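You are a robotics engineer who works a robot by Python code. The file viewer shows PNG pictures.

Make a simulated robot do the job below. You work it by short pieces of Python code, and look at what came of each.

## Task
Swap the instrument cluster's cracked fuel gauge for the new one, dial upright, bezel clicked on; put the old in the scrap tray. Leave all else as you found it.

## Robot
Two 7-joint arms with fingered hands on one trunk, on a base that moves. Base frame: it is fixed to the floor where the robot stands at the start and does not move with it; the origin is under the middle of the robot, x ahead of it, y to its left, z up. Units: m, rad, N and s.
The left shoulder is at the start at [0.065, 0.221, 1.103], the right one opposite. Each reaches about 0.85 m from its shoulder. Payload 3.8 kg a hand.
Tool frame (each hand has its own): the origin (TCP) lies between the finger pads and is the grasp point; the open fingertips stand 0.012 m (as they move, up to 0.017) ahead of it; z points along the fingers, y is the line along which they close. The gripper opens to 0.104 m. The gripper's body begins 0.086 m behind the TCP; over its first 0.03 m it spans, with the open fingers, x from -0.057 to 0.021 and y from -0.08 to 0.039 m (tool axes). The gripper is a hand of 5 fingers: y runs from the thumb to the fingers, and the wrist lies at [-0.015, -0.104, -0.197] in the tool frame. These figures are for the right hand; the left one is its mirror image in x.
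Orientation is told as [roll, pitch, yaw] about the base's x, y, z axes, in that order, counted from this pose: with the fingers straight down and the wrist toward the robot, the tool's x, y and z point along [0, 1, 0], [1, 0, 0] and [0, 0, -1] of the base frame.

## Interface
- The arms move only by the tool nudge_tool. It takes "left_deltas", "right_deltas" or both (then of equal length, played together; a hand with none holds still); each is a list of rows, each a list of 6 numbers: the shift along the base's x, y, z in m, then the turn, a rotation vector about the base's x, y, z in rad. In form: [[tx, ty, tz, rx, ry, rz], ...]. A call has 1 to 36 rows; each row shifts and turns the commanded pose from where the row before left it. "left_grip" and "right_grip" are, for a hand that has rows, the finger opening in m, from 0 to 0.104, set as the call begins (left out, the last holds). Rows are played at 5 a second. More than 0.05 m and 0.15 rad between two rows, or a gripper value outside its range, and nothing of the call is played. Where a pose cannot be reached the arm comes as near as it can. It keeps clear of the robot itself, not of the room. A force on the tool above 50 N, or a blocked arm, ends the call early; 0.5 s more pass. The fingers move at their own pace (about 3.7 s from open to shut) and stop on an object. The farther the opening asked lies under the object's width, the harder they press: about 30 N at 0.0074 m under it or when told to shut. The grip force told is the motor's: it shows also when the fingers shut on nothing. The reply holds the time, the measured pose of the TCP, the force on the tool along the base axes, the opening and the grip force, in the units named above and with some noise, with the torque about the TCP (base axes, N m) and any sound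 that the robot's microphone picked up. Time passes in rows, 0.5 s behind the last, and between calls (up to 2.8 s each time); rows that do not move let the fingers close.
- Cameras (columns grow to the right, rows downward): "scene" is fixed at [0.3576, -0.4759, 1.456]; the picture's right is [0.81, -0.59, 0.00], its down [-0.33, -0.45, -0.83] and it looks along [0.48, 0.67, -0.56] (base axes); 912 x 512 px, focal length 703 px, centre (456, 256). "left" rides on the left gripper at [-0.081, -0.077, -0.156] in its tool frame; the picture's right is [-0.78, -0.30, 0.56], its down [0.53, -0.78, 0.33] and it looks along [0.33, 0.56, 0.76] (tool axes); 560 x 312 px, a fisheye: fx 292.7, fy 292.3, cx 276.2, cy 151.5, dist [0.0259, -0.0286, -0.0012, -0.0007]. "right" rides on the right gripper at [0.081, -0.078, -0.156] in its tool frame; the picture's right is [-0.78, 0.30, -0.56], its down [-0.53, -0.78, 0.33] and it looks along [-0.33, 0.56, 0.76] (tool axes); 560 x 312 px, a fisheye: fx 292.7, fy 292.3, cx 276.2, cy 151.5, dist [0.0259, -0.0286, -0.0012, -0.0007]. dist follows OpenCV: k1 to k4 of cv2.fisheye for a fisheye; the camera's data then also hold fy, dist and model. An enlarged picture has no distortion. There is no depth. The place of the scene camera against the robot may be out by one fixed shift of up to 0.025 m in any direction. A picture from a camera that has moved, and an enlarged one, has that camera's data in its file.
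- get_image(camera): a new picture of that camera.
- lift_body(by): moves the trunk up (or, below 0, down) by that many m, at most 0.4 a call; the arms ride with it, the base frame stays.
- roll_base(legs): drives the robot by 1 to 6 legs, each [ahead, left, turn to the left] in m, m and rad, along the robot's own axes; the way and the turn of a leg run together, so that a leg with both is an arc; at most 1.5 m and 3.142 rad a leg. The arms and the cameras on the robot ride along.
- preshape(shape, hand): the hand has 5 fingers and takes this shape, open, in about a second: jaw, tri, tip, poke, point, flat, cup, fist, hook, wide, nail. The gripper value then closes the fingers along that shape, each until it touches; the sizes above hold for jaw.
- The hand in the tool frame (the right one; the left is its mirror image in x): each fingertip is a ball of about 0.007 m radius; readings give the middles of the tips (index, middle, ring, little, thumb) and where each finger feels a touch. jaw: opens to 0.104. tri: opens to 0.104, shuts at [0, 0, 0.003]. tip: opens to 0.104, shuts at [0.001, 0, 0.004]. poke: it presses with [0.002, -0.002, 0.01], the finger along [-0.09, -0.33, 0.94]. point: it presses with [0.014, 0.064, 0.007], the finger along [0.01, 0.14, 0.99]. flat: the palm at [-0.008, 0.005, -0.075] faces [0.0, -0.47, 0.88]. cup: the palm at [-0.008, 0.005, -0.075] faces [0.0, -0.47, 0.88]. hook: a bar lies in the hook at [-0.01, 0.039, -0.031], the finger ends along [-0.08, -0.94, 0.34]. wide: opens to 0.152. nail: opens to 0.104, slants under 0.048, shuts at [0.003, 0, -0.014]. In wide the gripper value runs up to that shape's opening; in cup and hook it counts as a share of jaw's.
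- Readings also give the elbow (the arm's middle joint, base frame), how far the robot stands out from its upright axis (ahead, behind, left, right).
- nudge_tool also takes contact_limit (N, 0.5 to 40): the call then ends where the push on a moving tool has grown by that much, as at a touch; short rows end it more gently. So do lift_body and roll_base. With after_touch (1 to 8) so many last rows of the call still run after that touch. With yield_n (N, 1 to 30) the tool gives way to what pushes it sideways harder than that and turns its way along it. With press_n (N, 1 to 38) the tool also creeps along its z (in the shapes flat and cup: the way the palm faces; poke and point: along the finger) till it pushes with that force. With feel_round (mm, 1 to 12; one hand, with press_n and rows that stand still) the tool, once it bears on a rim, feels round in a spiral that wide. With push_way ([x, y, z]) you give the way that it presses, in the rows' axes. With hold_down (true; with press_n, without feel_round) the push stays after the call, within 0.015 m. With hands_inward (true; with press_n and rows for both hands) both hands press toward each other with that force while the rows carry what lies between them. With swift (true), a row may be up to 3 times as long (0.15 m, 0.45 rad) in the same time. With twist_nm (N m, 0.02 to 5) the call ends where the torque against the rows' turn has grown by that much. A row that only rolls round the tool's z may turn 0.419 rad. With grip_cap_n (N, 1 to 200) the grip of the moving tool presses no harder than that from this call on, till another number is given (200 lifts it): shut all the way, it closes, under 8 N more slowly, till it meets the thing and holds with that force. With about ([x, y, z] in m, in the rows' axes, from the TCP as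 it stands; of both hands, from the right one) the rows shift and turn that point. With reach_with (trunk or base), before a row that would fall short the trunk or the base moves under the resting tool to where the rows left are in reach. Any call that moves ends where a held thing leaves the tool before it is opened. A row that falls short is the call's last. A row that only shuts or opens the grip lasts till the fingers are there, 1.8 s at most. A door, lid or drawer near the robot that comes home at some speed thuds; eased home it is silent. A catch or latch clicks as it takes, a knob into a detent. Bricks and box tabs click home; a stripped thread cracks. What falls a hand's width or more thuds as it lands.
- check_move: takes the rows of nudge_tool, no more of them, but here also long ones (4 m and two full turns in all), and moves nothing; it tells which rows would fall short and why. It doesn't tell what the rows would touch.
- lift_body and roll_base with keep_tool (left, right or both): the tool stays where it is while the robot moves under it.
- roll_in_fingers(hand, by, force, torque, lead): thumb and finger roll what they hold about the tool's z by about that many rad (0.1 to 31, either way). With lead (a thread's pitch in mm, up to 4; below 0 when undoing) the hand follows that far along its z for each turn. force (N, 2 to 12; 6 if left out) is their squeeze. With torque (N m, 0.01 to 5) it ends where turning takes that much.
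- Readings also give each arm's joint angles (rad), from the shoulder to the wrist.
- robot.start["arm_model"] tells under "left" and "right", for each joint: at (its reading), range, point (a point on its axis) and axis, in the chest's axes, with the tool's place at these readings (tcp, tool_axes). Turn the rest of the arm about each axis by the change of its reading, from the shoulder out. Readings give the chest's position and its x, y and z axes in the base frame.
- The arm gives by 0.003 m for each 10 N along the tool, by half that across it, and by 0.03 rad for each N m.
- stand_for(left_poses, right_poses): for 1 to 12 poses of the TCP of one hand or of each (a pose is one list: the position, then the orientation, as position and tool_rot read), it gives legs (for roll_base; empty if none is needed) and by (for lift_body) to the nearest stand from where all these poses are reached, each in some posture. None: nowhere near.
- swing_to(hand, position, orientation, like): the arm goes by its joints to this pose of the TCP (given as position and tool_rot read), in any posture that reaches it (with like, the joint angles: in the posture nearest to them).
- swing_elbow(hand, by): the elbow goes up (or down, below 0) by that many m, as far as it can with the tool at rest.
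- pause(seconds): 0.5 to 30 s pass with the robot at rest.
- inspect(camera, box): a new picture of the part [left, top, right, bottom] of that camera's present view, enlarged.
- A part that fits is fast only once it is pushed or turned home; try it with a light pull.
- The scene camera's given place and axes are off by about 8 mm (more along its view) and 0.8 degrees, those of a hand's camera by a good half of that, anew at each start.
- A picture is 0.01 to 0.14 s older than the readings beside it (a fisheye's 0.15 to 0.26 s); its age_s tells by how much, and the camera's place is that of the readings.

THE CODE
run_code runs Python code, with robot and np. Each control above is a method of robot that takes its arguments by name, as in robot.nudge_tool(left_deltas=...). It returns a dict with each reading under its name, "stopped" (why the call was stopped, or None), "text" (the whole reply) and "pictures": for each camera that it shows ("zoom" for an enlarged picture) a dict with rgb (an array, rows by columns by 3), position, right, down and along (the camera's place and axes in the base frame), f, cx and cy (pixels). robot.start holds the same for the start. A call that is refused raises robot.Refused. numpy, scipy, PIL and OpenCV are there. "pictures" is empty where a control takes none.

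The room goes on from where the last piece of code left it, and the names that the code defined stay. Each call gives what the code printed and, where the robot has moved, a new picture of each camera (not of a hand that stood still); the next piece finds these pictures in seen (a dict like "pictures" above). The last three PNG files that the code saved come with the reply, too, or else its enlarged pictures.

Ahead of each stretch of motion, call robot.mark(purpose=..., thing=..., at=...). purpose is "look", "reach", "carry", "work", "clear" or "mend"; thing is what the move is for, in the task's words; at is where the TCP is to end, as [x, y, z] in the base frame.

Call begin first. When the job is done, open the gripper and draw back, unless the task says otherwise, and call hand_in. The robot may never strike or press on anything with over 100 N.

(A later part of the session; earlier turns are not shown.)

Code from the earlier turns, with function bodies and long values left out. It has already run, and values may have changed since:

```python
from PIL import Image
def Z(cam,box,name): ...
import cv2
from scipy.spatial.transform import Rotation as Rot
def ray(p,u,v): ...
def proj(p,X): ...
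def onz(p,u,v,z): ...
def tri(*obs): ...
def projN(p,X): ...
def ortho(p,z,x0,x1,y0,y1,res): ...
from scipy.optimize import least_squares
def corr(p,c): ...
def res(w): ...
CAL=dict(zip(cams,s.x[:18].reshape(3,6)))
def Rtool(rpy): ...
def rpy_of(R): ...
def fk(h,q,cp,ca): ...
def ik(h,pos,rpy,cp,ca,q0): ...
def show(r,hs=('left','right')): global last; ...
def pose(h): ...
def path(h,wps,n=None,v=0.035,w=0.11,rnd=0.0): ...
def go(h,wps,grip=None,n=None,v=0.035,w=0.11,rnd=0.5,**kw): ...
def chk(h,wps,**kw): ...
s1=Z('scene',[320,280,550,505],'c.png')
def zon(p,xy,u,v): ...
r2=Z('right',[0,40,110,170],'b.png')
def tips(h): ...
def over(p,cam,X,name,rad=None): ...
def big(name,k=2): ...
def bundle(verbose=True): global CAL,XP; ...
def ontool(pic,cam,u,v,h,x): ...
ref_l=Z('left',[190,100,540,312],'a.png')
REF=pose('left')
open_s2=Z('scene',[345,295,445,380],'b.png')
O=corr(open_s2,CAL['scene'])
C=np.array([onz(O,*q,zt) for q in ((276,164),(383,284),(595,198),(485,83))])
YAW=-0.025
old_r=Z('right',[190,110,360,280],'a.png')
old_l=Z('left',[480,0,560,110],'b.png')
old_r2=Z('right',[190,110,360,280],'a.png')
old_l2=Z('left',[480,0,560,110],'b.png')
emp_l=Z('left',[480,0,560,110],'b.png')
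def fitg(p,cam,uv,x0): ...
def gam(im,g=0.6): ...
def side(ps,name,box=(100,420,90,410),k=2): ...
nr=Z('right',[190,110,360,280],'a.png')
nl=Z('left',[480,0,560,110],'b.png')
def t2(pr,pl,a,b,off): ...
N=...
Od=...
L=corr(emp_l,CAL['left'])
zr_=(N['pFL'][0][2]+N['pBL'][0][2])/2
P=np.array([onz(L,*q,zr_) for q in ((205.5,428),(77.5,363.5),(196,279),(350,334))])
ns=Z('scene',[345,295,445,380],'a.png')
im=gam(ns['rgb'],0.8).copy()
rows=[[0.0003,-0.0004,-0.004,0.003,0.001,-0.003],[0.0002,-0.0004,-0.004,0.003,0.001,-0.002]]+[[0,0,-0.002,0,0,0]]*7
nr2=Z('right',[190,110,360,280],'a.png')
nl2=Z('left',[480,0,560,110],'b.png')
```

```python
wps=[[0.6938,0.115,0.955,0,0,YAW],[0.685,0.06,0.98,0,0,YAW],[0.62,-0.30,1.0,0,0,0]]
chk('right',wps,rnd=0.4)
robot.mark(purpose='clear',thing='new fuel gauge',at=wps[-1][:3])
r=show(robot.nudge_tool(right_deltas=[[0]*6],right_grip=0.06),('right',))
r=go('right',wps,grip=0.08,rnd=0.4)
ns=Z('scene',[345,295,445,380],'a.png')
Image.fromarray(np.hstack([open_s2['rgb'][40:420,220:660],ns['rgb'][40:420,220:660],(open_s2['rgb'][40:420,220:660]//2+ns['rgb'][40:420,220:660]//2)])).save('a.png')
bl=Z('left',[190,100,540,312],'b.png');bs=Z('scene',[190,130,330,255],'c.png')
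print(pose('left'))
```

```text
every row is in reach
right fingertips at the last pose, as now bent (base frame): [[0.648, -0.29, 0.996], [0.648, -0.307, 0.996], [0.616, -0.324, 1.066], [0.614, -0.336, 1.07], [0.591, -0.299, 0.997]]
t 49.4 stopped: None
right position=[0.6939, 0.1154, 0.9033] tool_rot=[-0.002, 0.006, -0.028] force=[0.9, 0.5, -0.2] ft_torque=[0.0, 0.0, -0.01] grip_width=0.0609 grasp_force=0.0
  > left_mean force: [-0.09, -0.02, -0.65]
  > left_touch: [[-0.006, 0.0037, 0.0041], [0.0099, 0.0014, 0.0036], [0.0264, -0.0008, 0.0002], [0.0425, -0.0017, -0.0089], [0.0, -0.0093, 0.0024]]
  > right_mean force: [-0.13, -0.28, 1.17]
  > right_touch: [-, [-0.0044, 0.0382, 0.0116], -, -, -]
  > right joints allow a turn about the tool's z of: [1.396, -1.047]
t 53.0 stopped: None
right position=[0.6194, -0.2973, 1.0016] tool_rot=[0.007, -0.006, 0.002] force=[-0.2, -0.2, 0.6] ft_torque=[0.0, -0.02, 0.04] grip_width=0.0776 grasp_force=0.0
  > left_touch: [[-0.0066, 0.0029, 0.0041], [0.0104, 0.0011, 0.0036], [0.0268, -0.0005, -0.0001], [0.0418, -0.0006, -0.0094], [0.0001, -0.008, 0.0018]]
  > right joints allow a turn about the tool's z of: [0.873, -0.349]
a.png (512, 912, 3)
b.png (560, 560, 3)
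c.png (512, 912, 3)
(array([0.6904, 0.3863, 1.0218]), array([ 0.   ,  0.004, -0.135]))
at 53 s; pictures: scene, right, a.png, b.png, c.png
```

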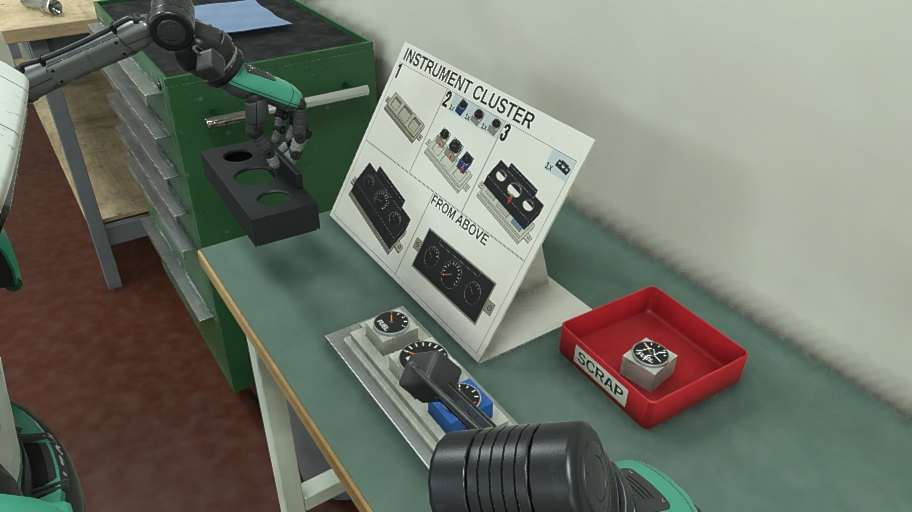

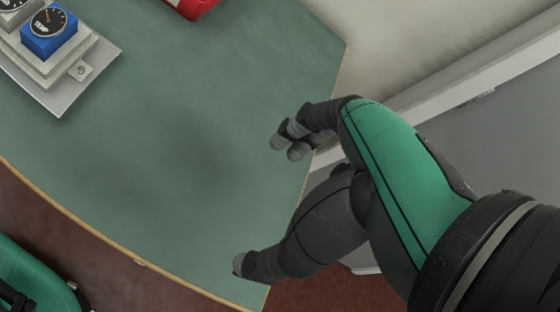

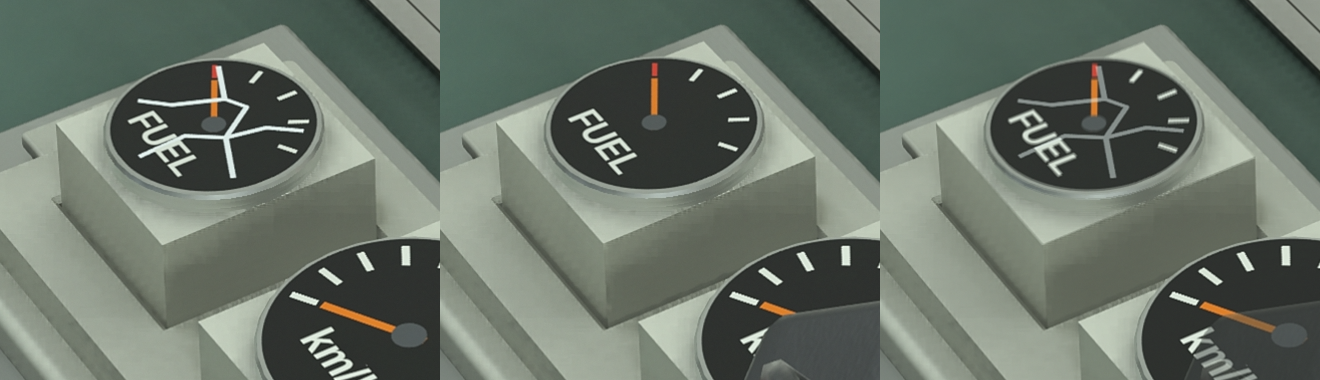

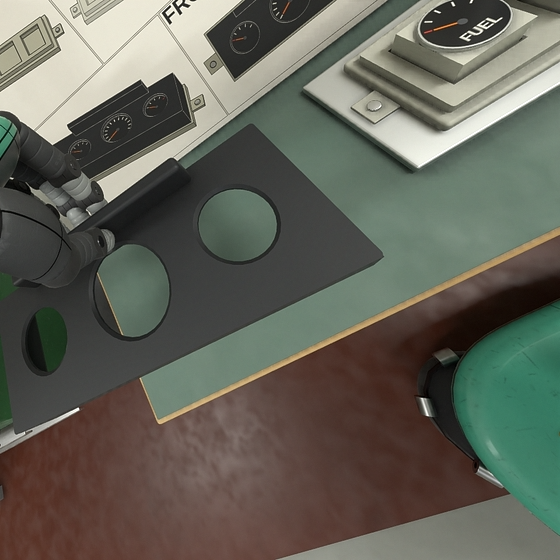

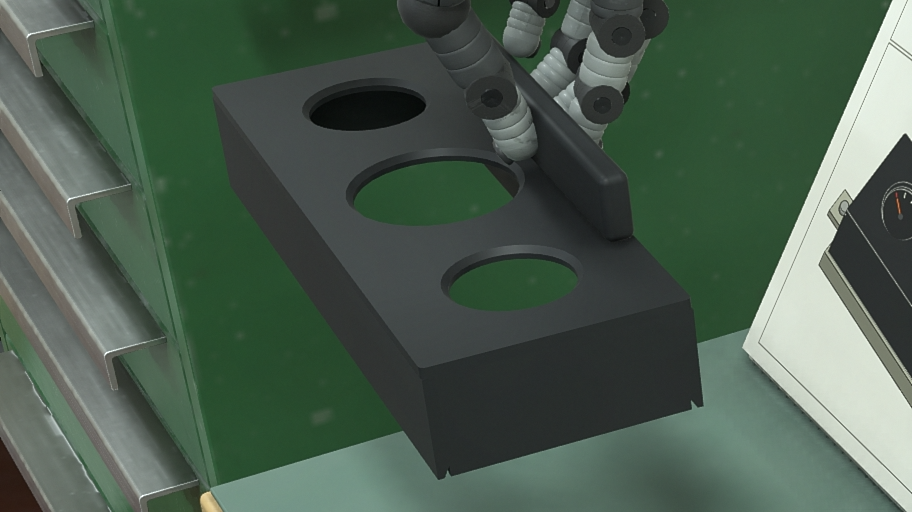

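```python
RL=corr(ref_l,CAL['left'])
ML={k:onz(RL,*v,0.921) for k,v in dict(BR=(259,132),FR=(382,279),FL=(5,421)).items()}
print(ML)
S1=corr(s1,CAL['scene'])
MS={k:onz(S1,*v,0.921) for k,v in dict(FL=(248,77),FR=(486,355),BR=(640,274)).items()}
MS['FRb']=zon(S1,MS['FR'],486,416);MS['BRb']=zon(S1,MS['BR'],638,337);print(MS)
PIV=np.array([0.730,0.04,0.933])
def mv(w,x): return PIV+w[:3]+Rot.from_rotvec(w[3:6]).apply(x-PIV)
def fitb(views,x0,extra=None):
    def f(w):
        r=[(proj(corr(p,CAL[c]),mv(w,M[k]))-v)/sg for c,p,M,uv,sg in views for k,v in uv.items()]
        if extra: r.append(extra(w))
        return np.concatenate(r)
    s=least_squares(f,x0,x_scale=[.001]*3+[.01]*3);return s.x,s.fun.round(1)
pl,el=pose('left');d0=pl-REF[0]
vl=('left',bl,ML,dict(BR=(251,123),FR=(384,256),FL=(12,436)),1.0)
vs=('scene',bs,MS,dict(FL=(212,88),FR=(421,369),BR=(689,297),FRb=(440,479),BRb=(704,406)),4.0)
ex=lambda w:(w[:3]-d0)/0.0015
for V in ([vl],[vs],[vl,vs]):
    w,e=fitb(V,np.r_[d0,0,0,0],ex);print(w[:3]-d0,w[3:],e)
def target(w,dz):
    p,e=pose('left');Ri=Rot.from_rotvec(w[3:]).inv()
    return np.r_[PIV+Ri.apply(p-PIV-w[:3])+[0,0,dz],rpy_of(Ri.as_matrix()@Rtool(e))]
print(target(w,0))
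```

```text
{'BR': array([ 0.7334, -0.0721,  0.921 ]), 'FR': array([ 0.6483, -0.0688,  0.921 ]), 'FL': array([0.6564, 0.1588, 0.921 ])}
{'FL': array([0.6518, 0.158 , 0.921 ]), 'FR': array([ 0.6468, -0.0712,  0.921 ]), 'BR': array([ 0.7324, -0.0719,  0.921 ]), 'FRb': array([ 0.6469, -0.0713,  0.8811]), 'BRb': array([ 0.7335, -0.0729,  0.8794])}
[-0.0024 -0.0015 -0.0005] [-0.032   0.0597 -0.0353] [-0.6  0.2  0.2 -0.1 -0.2 -0.3 -1.6 -1.  -0.3]
[-0.0019  0.0008  0.0003] [-0.0129  0.0092 -0.0394] [ 0.6 -0.2  0.1 -0.5 -0.1 -0.4  0.3  0.2  0.4  1.  -1.3  0.6  0.2]
[-0.0028 -0.0019  0.0008] [-0.0191  0.0239 -0.034 ] [-0.4 -0.1 -0.1  0.5 -0.1 -0.1  0.   0.3  0.4 -1.   0.5 -0.3  0.3  0.
  0.6  1.4 -1.9 -1.2  0.5]
[ 0.7341  0.037   0.9358  0.0217 -0.0174 -0.1011]
at 53 s; pictures: none, as the robot has not moved
```

```python
e=[0.016,-0.012,-0.10]
wps=[[0.728,0.075,1.012,*e],[0.733,0.036,0.998,*e],[0.733,0.036,0.985,*e]]
rows=path('left',wps,v=0.03,rnd=0.4)+[[0,0,-0.009,0,0,0]]*2+[[0,0,-0.007,0,0,0],[0,0,-0.004,0,0,0]]
print(robot.check_move(left_deltas=rows)['text'])
robot.mark(purpose='carry',thing='bezel',at=[0.733,0.036,0.956])
r=show(robot.nudge_tool(left_deltas=rows),('left',))
bl=Z('left',[190,100,540,312],'a.png');bs=Z('scene',[320,260,520,400],'b.png');br=Z('right',[0,0,130,120],'c.png')
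```

```text
every row is in reach
left fingertips at the last pose, as now bent (base frame): [[0.737, 0.029, 0.952], [0.739, 0.045, 0.952], [0.74, 0.062, 0.956], [0.739, 0.078, 0.969], [0.72, 0.037, 0.954]]
t 57.2 stopped: None
left position=[0.7318, 0.0364, 0.9551] tool_rot=[0.013, -0.014, -0.104] force=[0.0, 0.5, 0.4] ft_torque=[0.02, -0.03, -0.01] grip_width=0.0009 grasp_force=30.0
  > left_touch: [[-0.0067, 0.0028, 0.0036], [0.0105, 0.0013, 0.0037], [0.0259, -0.0001, -0.0002], [0.0423, -0.0017, -0.0084], [0.0003, -0.0077, 0.0016]]
  > left joints allow a turn about the tool's z of: [2.793, -2.443]
a.png (560, 560, 3)
b.png (512, 912, 3)
c.png (560, 560, 3)
at 57 s; pictures: scene, left, a.png, b.png, c.png
```

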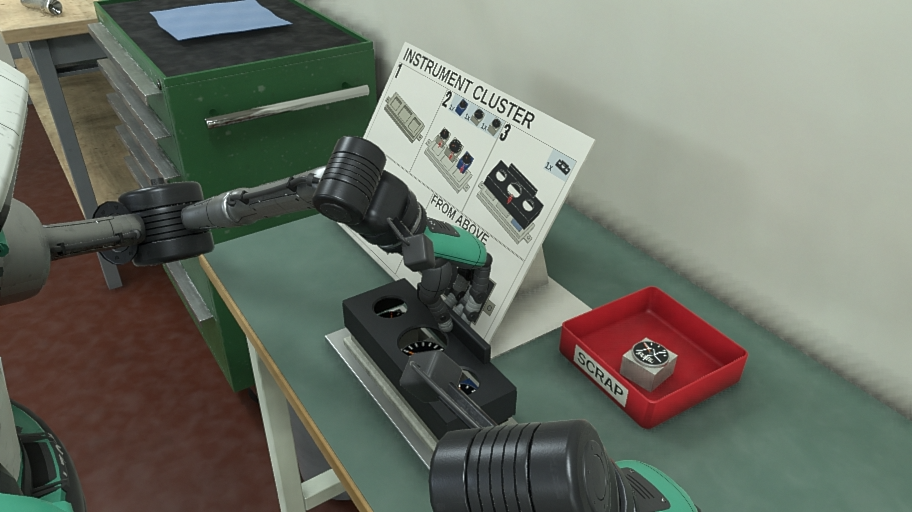

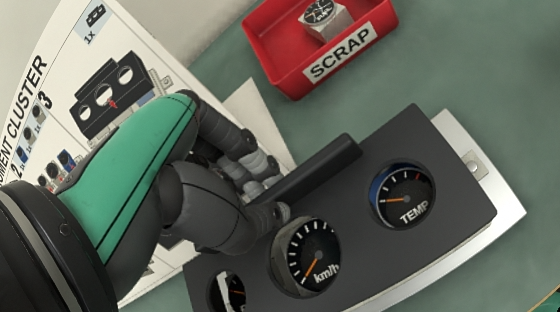

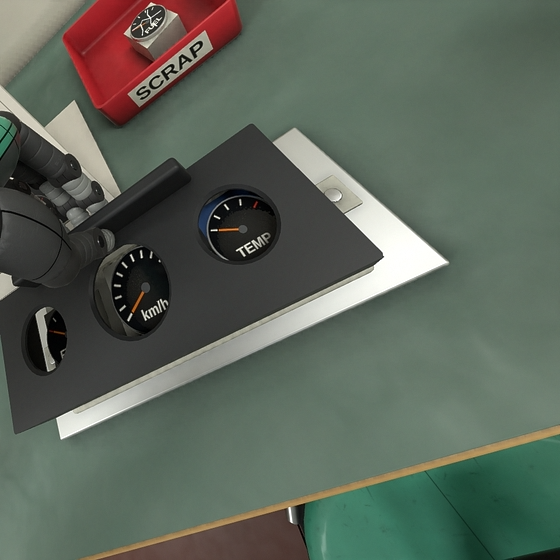

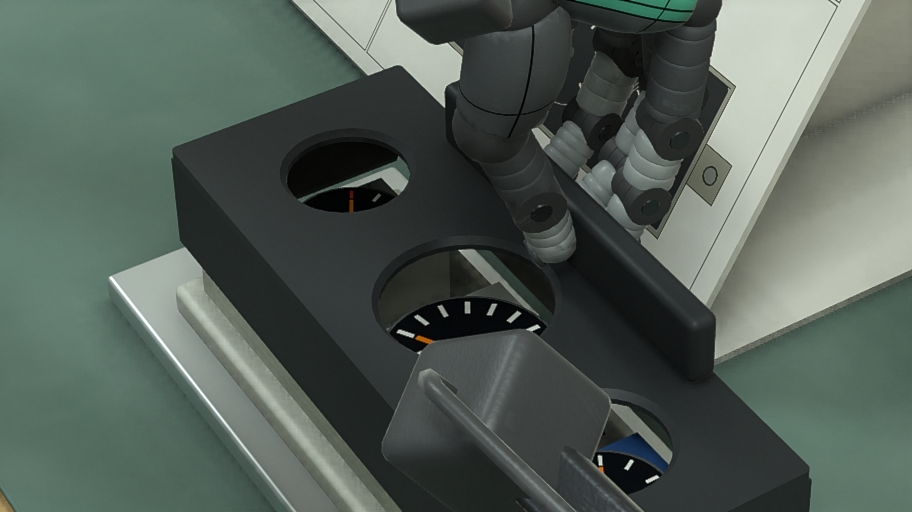

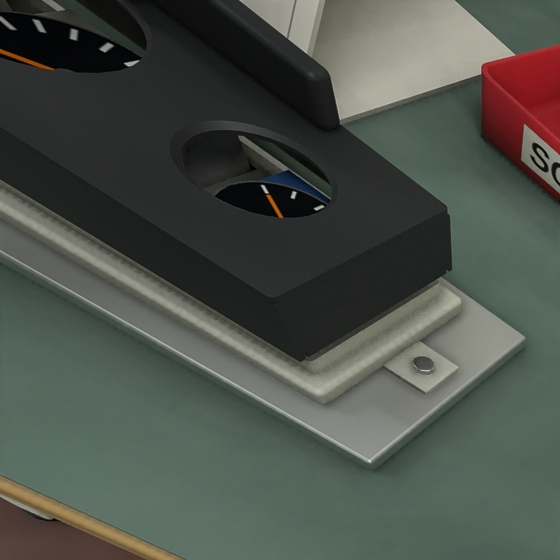

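```python
def rereg(p,cam,pref,pairs):
    q0=corr(pref,CAL[cam]);X=[onz(q0,*a,z) for a,b,z in pairs]
    def f(c): return np.r_[np.concatenate([proj(corr(corr(p,c),CAL[cam]),x)-b for x,(a,b,z) in zip(X,pairs)]),c[:3]/0.001,c[3:]/0.004]
    s=least_squares(f,np.zeros(6),x_scale=0.001);print(cam,s.x,s.fun.round(1));return corr(p,s.x)
bl_=rereg(bl,'left',ref_l,[((303,124),(294,127),.8697),((463,287),(449,263),.8697),((32,434),(61,440),.8697),((235,234),(243,230),.917),((126,289),(145,287),.917)])
br_=rereg(br,'right',r2,[((263,462),(372,462),.869),((486,277),(526,337),.869),((339,325),(423,363),.8762)])
R2=corr(r2,CAL['right'])
MR={k:onz(R2,*v,0.921) for k,v in dict(FR=(140,319),BR=(370,172)).items()}
MR['FRb']=onz(R2,190,371,0.881);MR['BRb']=onz(R2,386,232,0.881);print(MR)
MS['BL']=onz(S1,388,25,0.921)
vl=('left',bl_,ML,dict(BR=(251,123),FR=(384,256),FL=(14,435)),1.0)
vs=('scene',bs,MS,dict(FL=(172,150),BL=(398,65),BR=(809,467)),2.0)
vr=('right',br_,MR,dict(FR=(274,297),BR=(447,205),FRb=(302,362),BRb=(452,269)),2.5)
d0=pose('left')[0]-REF[0]
for V in ([vl,vs],[vs,vr],[vl,vs,vr]):
    w,e=fitb(V,np.r_[d0,0,0,0]);print(w,e,'\n  target',target(w,0))
    print('  bottom corners offset',[(mv(w,np.r_[MS[k][:2],0.881])-np.r_[MS[k][:2],0.881]).round(4) for k in ('FL','FR','BR','BL')])
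Image.fromarray(np.hstack([cv2.resize(gam(s1['rgb'])[y-20:y+20,x-20:x+20],None,fx=6,fy=6,interpolation=cv2.INTER_CUBIC) for x,y in ((248,77),(388,25),(640,274))]+[cv2.resize(gam(bs['rgb'])[y-30:y+30,x-30:x+30],None,fx=4,fy=4,interpolation=cv2.INTER_CUBIC) for x,y in ((172,150),(398,65),(809,467))])).save('a.png')
```

```text
left [-0.001  -0.0002 -0.0005  0.     -0.0022  0.0044] [ 0.5  0.1  0.1  0.2 -1.  -0.1 -0.6 -1.   0.2  0.8 -1.  -0.2 -0.5  0.
 -0.6  1.1]
right [-0.      0.0007 -0.0005 -0.0018 -0.001  -0.0015] [-0.6  1.   0.5 -0.5  0.3 -0.2 -0.   0.7 -0.5 -0.4 -0.3 -0.4]
{'FR': array([ 0.644 , -0.0706,  0.921 ]), 'BR': array([ 0.7316, -0.0715,  0.921 ]), 'FRb': array([ 0.6446, -0.071 ,  0.881 ]), 'BRb': array([ 0.7319, -0.0722,  0.881 ])}
[-0.0013 -0.0001  0.0202  0.0072 -0.0137 -0.0033] [ 1.   0.  -0.3 -0.9  0.3 -0.7 -1.2 -0.3  0.1 -0.2 -1.1 -0.2] 
  target [ 0.7331  0.0366  0.9349  0.0044 -0.0011 -0.1006]
  bottom corners offset [array([-0.0002,  0.0005,  0.02  ]), array([-0.0009,  0.0005,  0.0183]), array([-0.0009,  0.0002,  0.0195]), array([-0.0002,  0.0002,  0.0212])]
[ 0.0003  0.0014  0.0184  0.0045  0.0003 -0.0025] [-0.3 -0.8  0.6  0.8 -1.  -0.9  0.4  0.7  0.1  0.4  0.8  0.  -0.4  0.1] 
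  target [ 0.7315  0.035   0.9367  0.0086 -0.0148 -0.1014]
  bottom corners offset [array([0.0006, 0.0019, 0.019 ]), array([-0.    ,  0.0019,  0.0179]), array([-0.    ,  0.0017,  0.0179]), array([0.0006, 0.0017, 0.0189])]
[-0.0011  0.0001  0.0201  0.0014 -0.0018 -0.0043] [ 0.6 -0.1 -0.3 -0.9 -0.2 -0.8 -1.2 -0.7  0.2  0.6 -1.4 -1.  -0.3  1.
  0.2  0.3  0.5  0.5 -0.1  0.2] 
  target [ 0.7329  0.0363  0.935   0.0114 -0.0124 -0.0996]
  bottom corners offset [array([-0.0005,  0.0006,  0.0202]), array([-0.0015,  0.0006,  0.0198]), array([-0.0015,  0.0002,  0.02  ]), array([-0.0005,  0.0002,  0.0203])]
at 57 s; pictures: a.png
```

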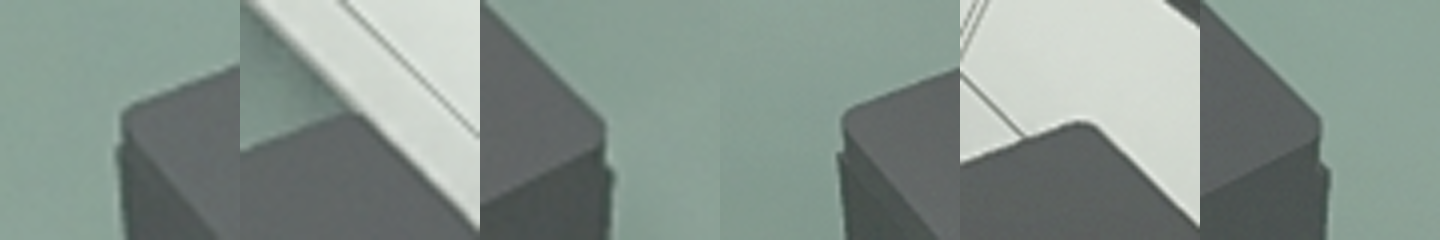

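```python
robot.mark(purpose='work',thing='bezel',at=[0.7327,0.036,0.934])
rows=[[0.0004,-0.0002,-0.003,-0.001,0.001,0.0017]]*2+[[0,0,-0.002,0,0,0]]*8
r=show(robot.nudge_tool(left_deltas=rows,contact_limit=10),('left',))
bl=Z('left',[190,100,540,312],'a.png');bs=Z('scene',[320,280,550,505],'b.png');br=Z('right',[0,0,130,120],'c.png')
```

```text
t 59.5 stopped: None
left position=[0.7329, 0.0345, 0.9362] tool_rot=[0.013, -0.015, -0.097] force=[-0.5, 1.2, 2.0] ft_torque=[0.02, -0.03, -0.02] grip_width=0.0005 grasp_force=29.9
  > left_touch: [[-0.0069, 0.0035, 0.0042], [0.0107, 0.0012, 0.0042], [0.0272, 0.0005, -0.0001], [0.0425, -0.0003, -0.0091], [-0.0005, -0.0073, 0.0016]]
  > left joints allow a turn about the tool's z of: [3.316, -2.443]
  > heard: snap
a.png (560, 560, 3)
b.png (512, 912, 3)
c.png (560, 560, 3)
at 60 s; pictures: scene, left, a.png, b.png, c.png
```

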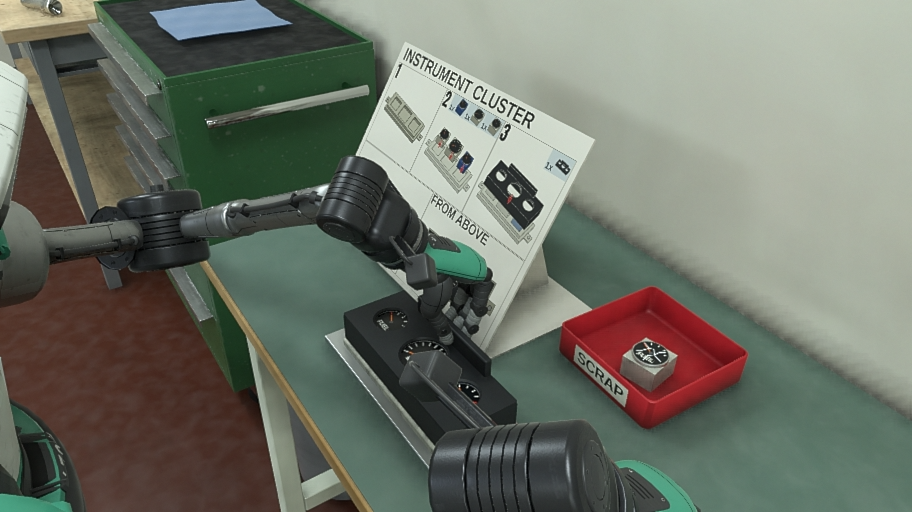

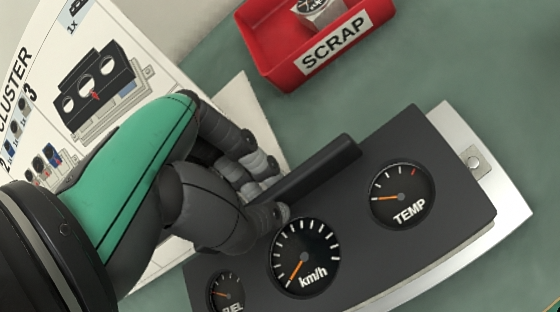

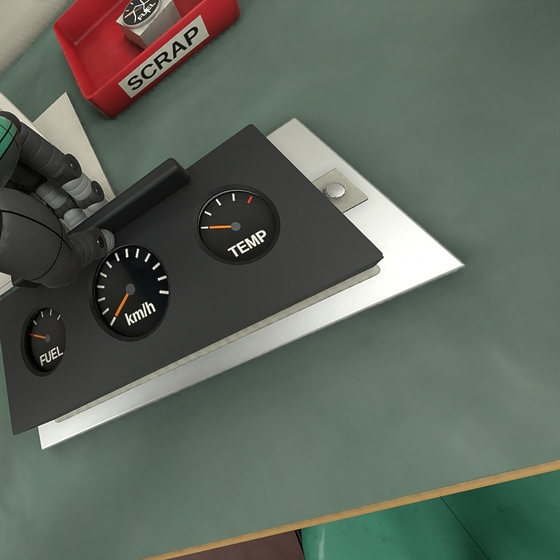

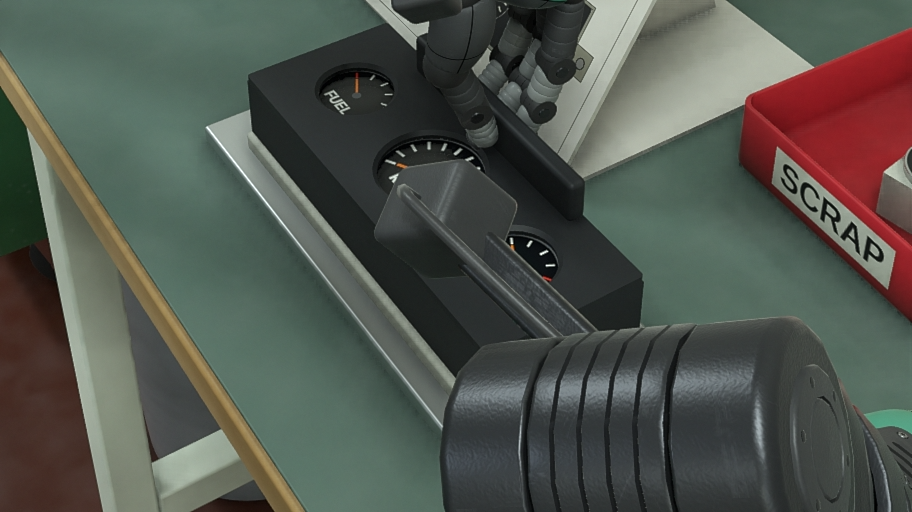

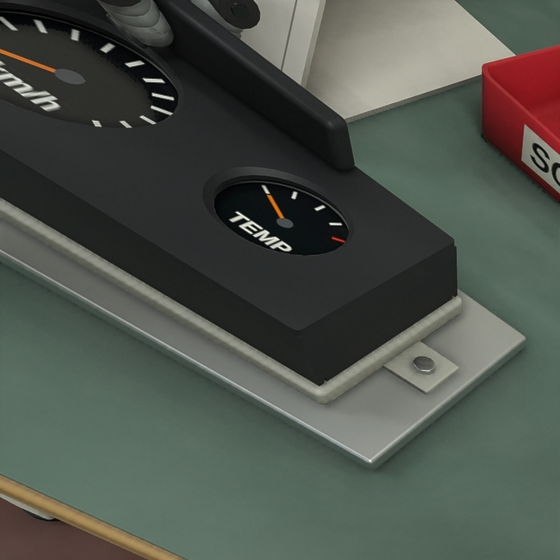

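```python
r=show(robot.nudge_tool(left_deltas=[[0,0,-0.0015,0,0,0]]*2+[[0]*6]*2),('left',))
p1=Z('scene',[320,280,550,505],'a.png');q1=Z('right',[0,0,130,120],'a.png')
r=show(robot.nudge_tool(left_deltas=[[0,0,0.0015,0,0,0]]*3+[[0]*6]*3),('left',))
p2=Z('scene',[320,280,550,505],'a.png');q2=Z('right',[0,0,130,120],'a.png')
Image.fromarray(np.hstack([gam(q['rgb'])[200:450,200:500] for q in (br,q1,q2)])).resize((1350,375),Image.BICUBIC).save('a.png')
side([s1,p1,p2],'b.png',box=(10,190,220,420),k=2)
```

```text
t 60.4 stopped: None
left position=[0.7329, 0.0344, 0.9358] tool_rot=[0.013, -0.017, -0.095] force=[-1.5, 1.5, 7.4] ft_torque=[0.09, -0.01, -0.02] grip_width=0.0006 grasp_force=30.0
  > left_mean force: [-2.06, 1.97, 7.57]
  > left_touch: [[-0.0065, 0.0013, 0.004], [0.0116, 0.0009, 0.0043], [0.027, 0.0004, 0.0003], [0.0439, -0.0007, -0.0088], [0.0002, -0.0082, 0.0025]]
  > right_mean force: [-0.02, 0.09, -0.04]
  > left joints allow a turn about the tool's z of: [3.316, -2.443]
a.png (512, 912, 3)
a.png (560, 560, 3)
t 61.7 stopped: None
left position=[0.7329, 0.0345, 0.9361] tool_rot=[0.014, -0.011, -0.096] force=[-2.5, 2.6, -1.2] ft_torque=[-0.04, 0.01, 0.02] grip_width=0.0013 grasp_force=29.5
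  > left_mean force: [-2.74, 2.05, -0.38]
  > left_touch: [[-0.0064, 0.0016, 0.004], [0.011, 0.0002, 0.0039], [0.0269, -0.0001, 0.0008], [0.0427, -0.0011, -0.0094], [0.0004, -0.008, 0.0025]]
  > right_mean force: [0.23, 0.03, 0.02]
  > left joints allow a turn about the tool's z of: [2.967, -2.443]
a.png (512, 912, 3)
a.png (560, 560, 3)
at 62 s; pictures: scene, a.png, b.png
```

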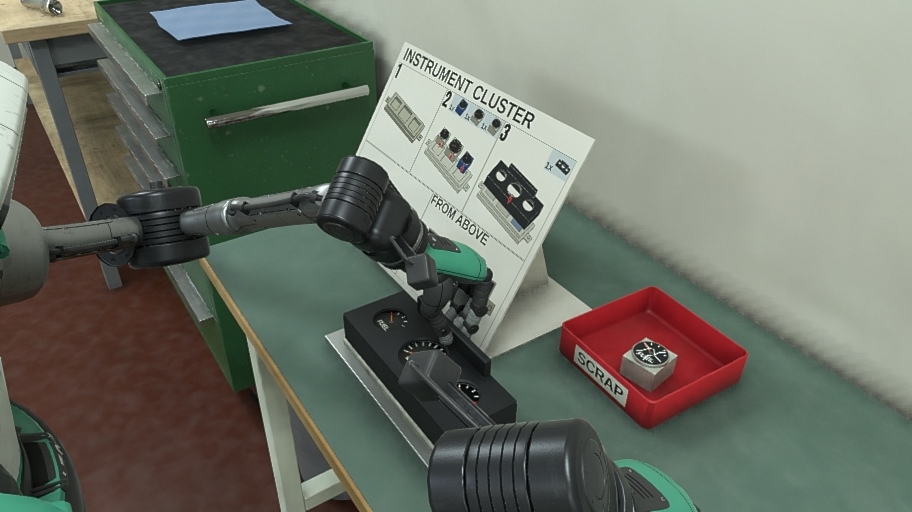

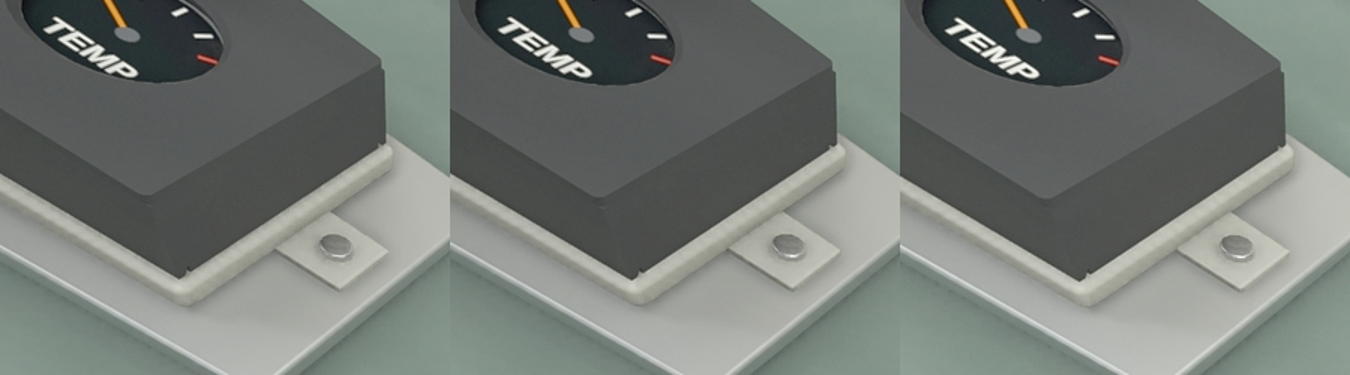

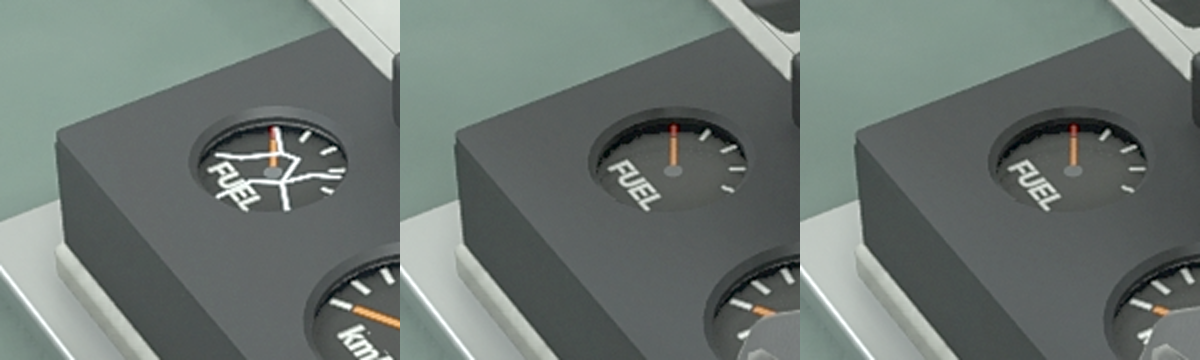

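```python
r=show(robot.nudge_tool(left_deltas=[[-0.0002,0.0002,0.0008,0,0,0]]*2+[[0]*6]*3),('left',))
p3=Z('scene',[320,280,550,505],'a.png');q3=Z('right',[0,0,130,120],'a.png')
Image.fromarray(np.hstack([gam(q['rgb'])[200:450,200:500] for q in (q1,q3)])).resize((1200,500),Image.BICUBIC).save('a.png')
side([s1,p3],'b.png',box=(10,190,220,420),k=2)
```

```text
t 63.3 stopped: None
left position=[0.7325, 0.0348, 0.9363] tool_rot=[0.013, -0.015, -0.095] force=[2.2, -2.2, -4.3] ft_torque=[-0.02, -0.04, -0.01] grip_width=0.0015 grasp_force=30.0
  > left_mean force: [0.44, -0.67, -1.68]
  > left_touch: [[-0.007, 0.003, 0.004], [0.0111, 0.0023, 0.0048], [0.0267, 0.0003, 0.001], [0.0426, -0.0011, -0.0088], [0.0005, -0.008, 0.0022]]
  > right_mean force: [0.14, 0.05, -0.06]
  > left joints allow a turn about the tool's z of: [3.316, -2.443]
a.png (512, 912, 3)
a.png (560, 560, 3)
at 63 s; pictures: scene, a.png, b.png
```

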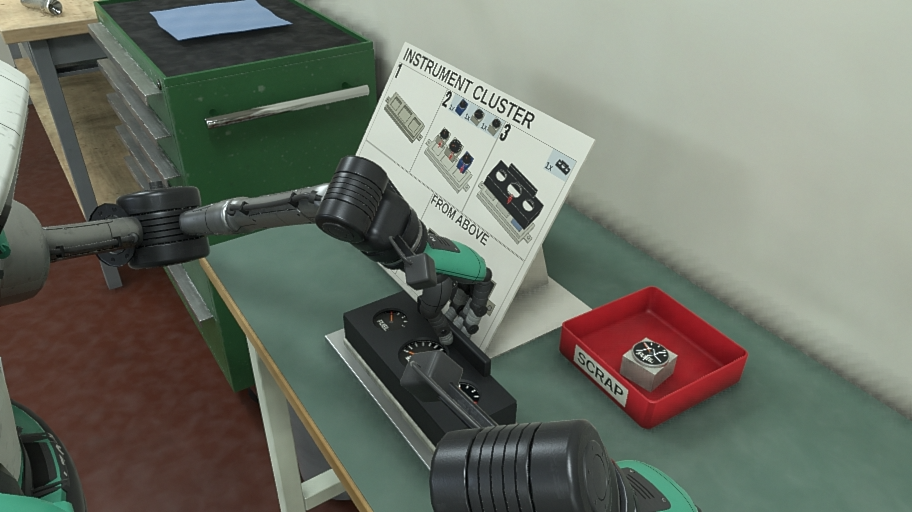

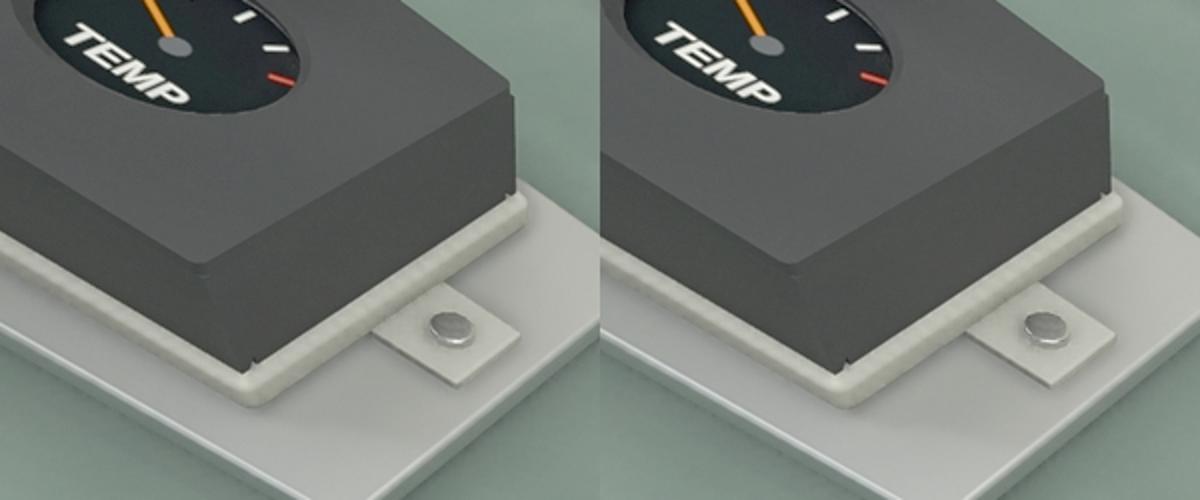

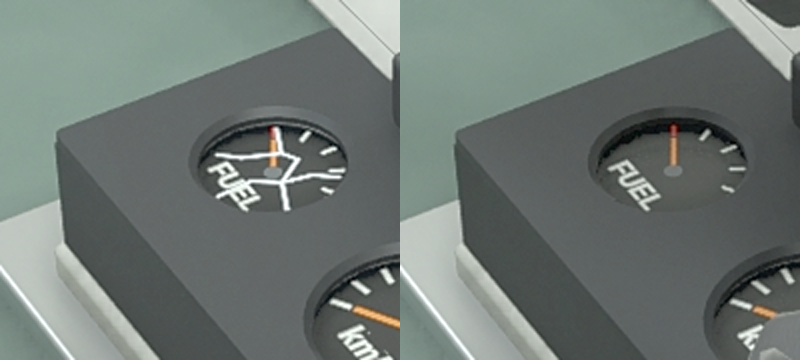

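```python
robot.mark(purpose='clear',thing='bezel',at=[0.62,0.26,1.04])
r=show(robot.nudge_tool(left_deltas=[[0,0,-0.001,0,0,0]]+[[0]*6]*3,left_grip=0.045),('left',))
wps=[[0.7325,0.035,0.99,0,0,-0.09],[0.715,0.07,1.02,0,0,-0.07],[0.62,0.26,1.04,0,0,0]]
if r['left_grip_width']>0.018:
    r=go('left',wps,grip=0.08,v=0.03,rnd=0.4)
f1=Z('scene',[320,280,550,505],'a.png');f2=Z('left',[340,0,560,190],'b.png');f3=Z('scene',[550,275,760,435],'c.png')
```

```text
t 64.6 stopped: None
left position=[0.7315, 0.036, 0.9354] tool_rot=[0.013, -0.015, -0.095] force=[0.7, 0.2, 0.6] ft_torque=[0.01, 0.02, 0.01] grip_width=0.0414 grasp_force=0.0
  > left_mean force: [0.95, 0.06, 0.08]
  > right_mean force: [-0.05, -0.13, -0.21]
  > left joints allow a turn about the tool's z of: [3.316, -2.443]
t 67.8 stopped: None
left position=[0.621, 0.2616, 1.0412] tool_rot=[-0.002, 0.002, -0.003] force=[-0.2, 0.8, 0.0] ft_torque=[-0.02, -0.02, 0.01] grip_width=0.082 grasp_force=0.1
  > left joints allow a turn about the tool's z of: [3.665, -2.269]
a.png (512, 912, 3)
b.png (560, 560, 3)
c.png (512, 912, 3)
at 68 s; pictures: scene, left, a.png, b.png, c.png
```

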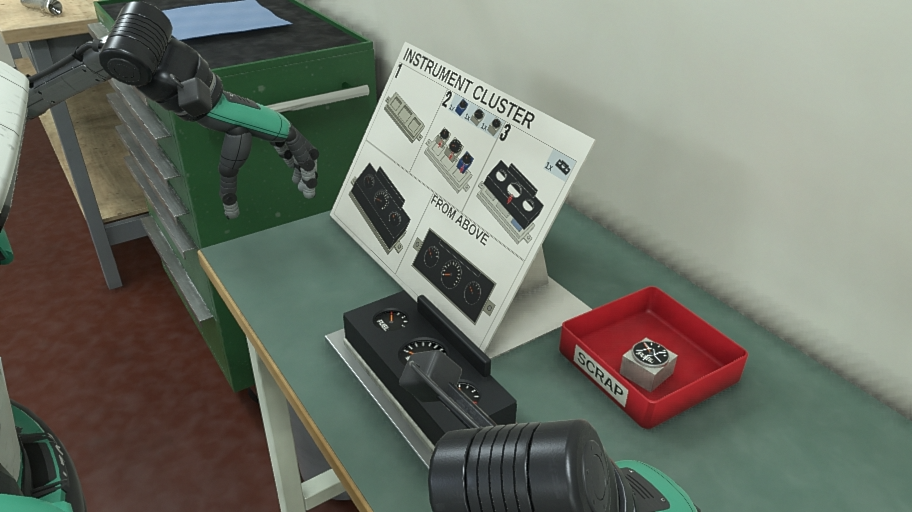

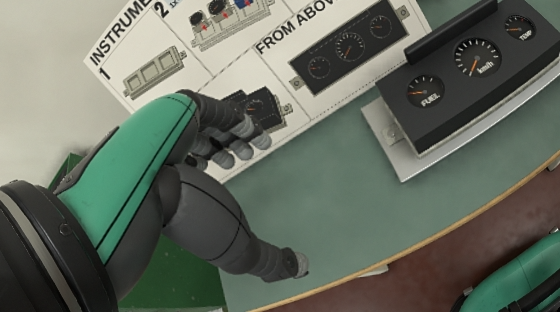

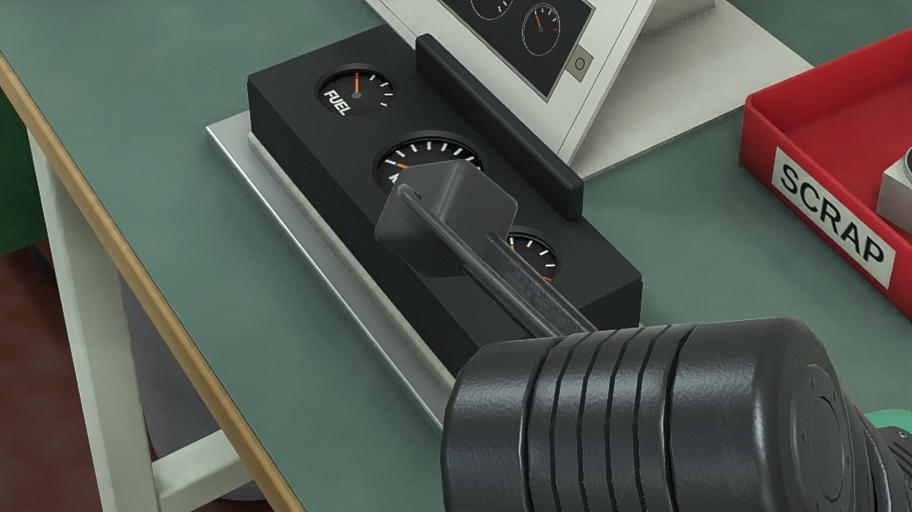

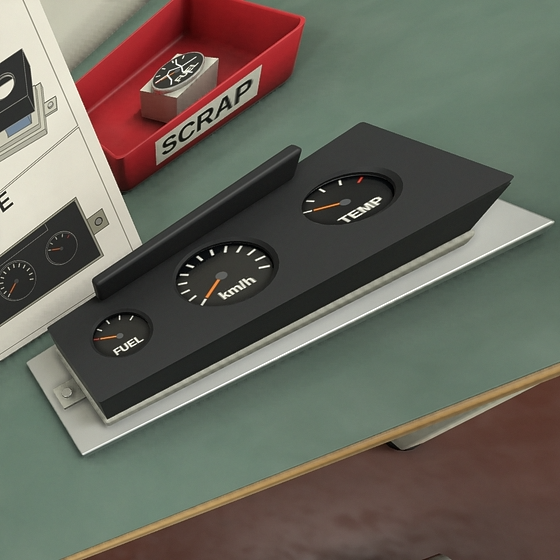

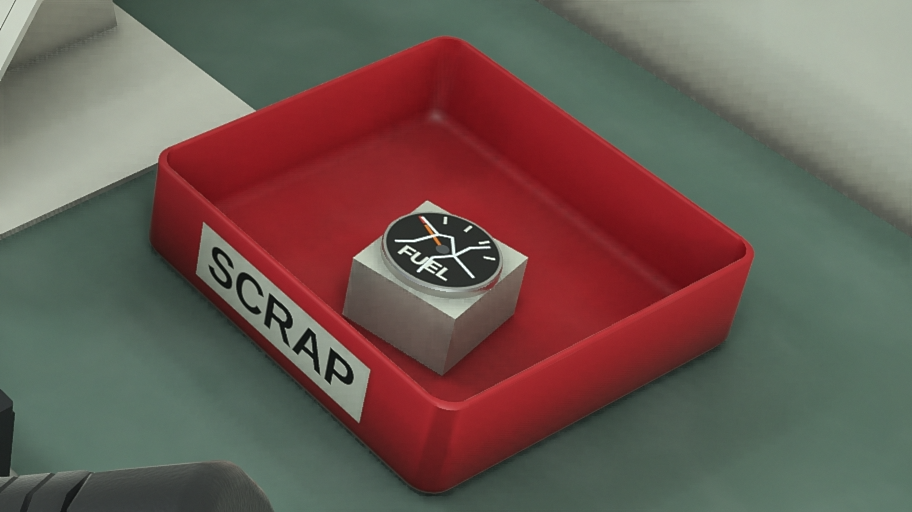

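Request:
hand_in()

```text
Handed in.
```

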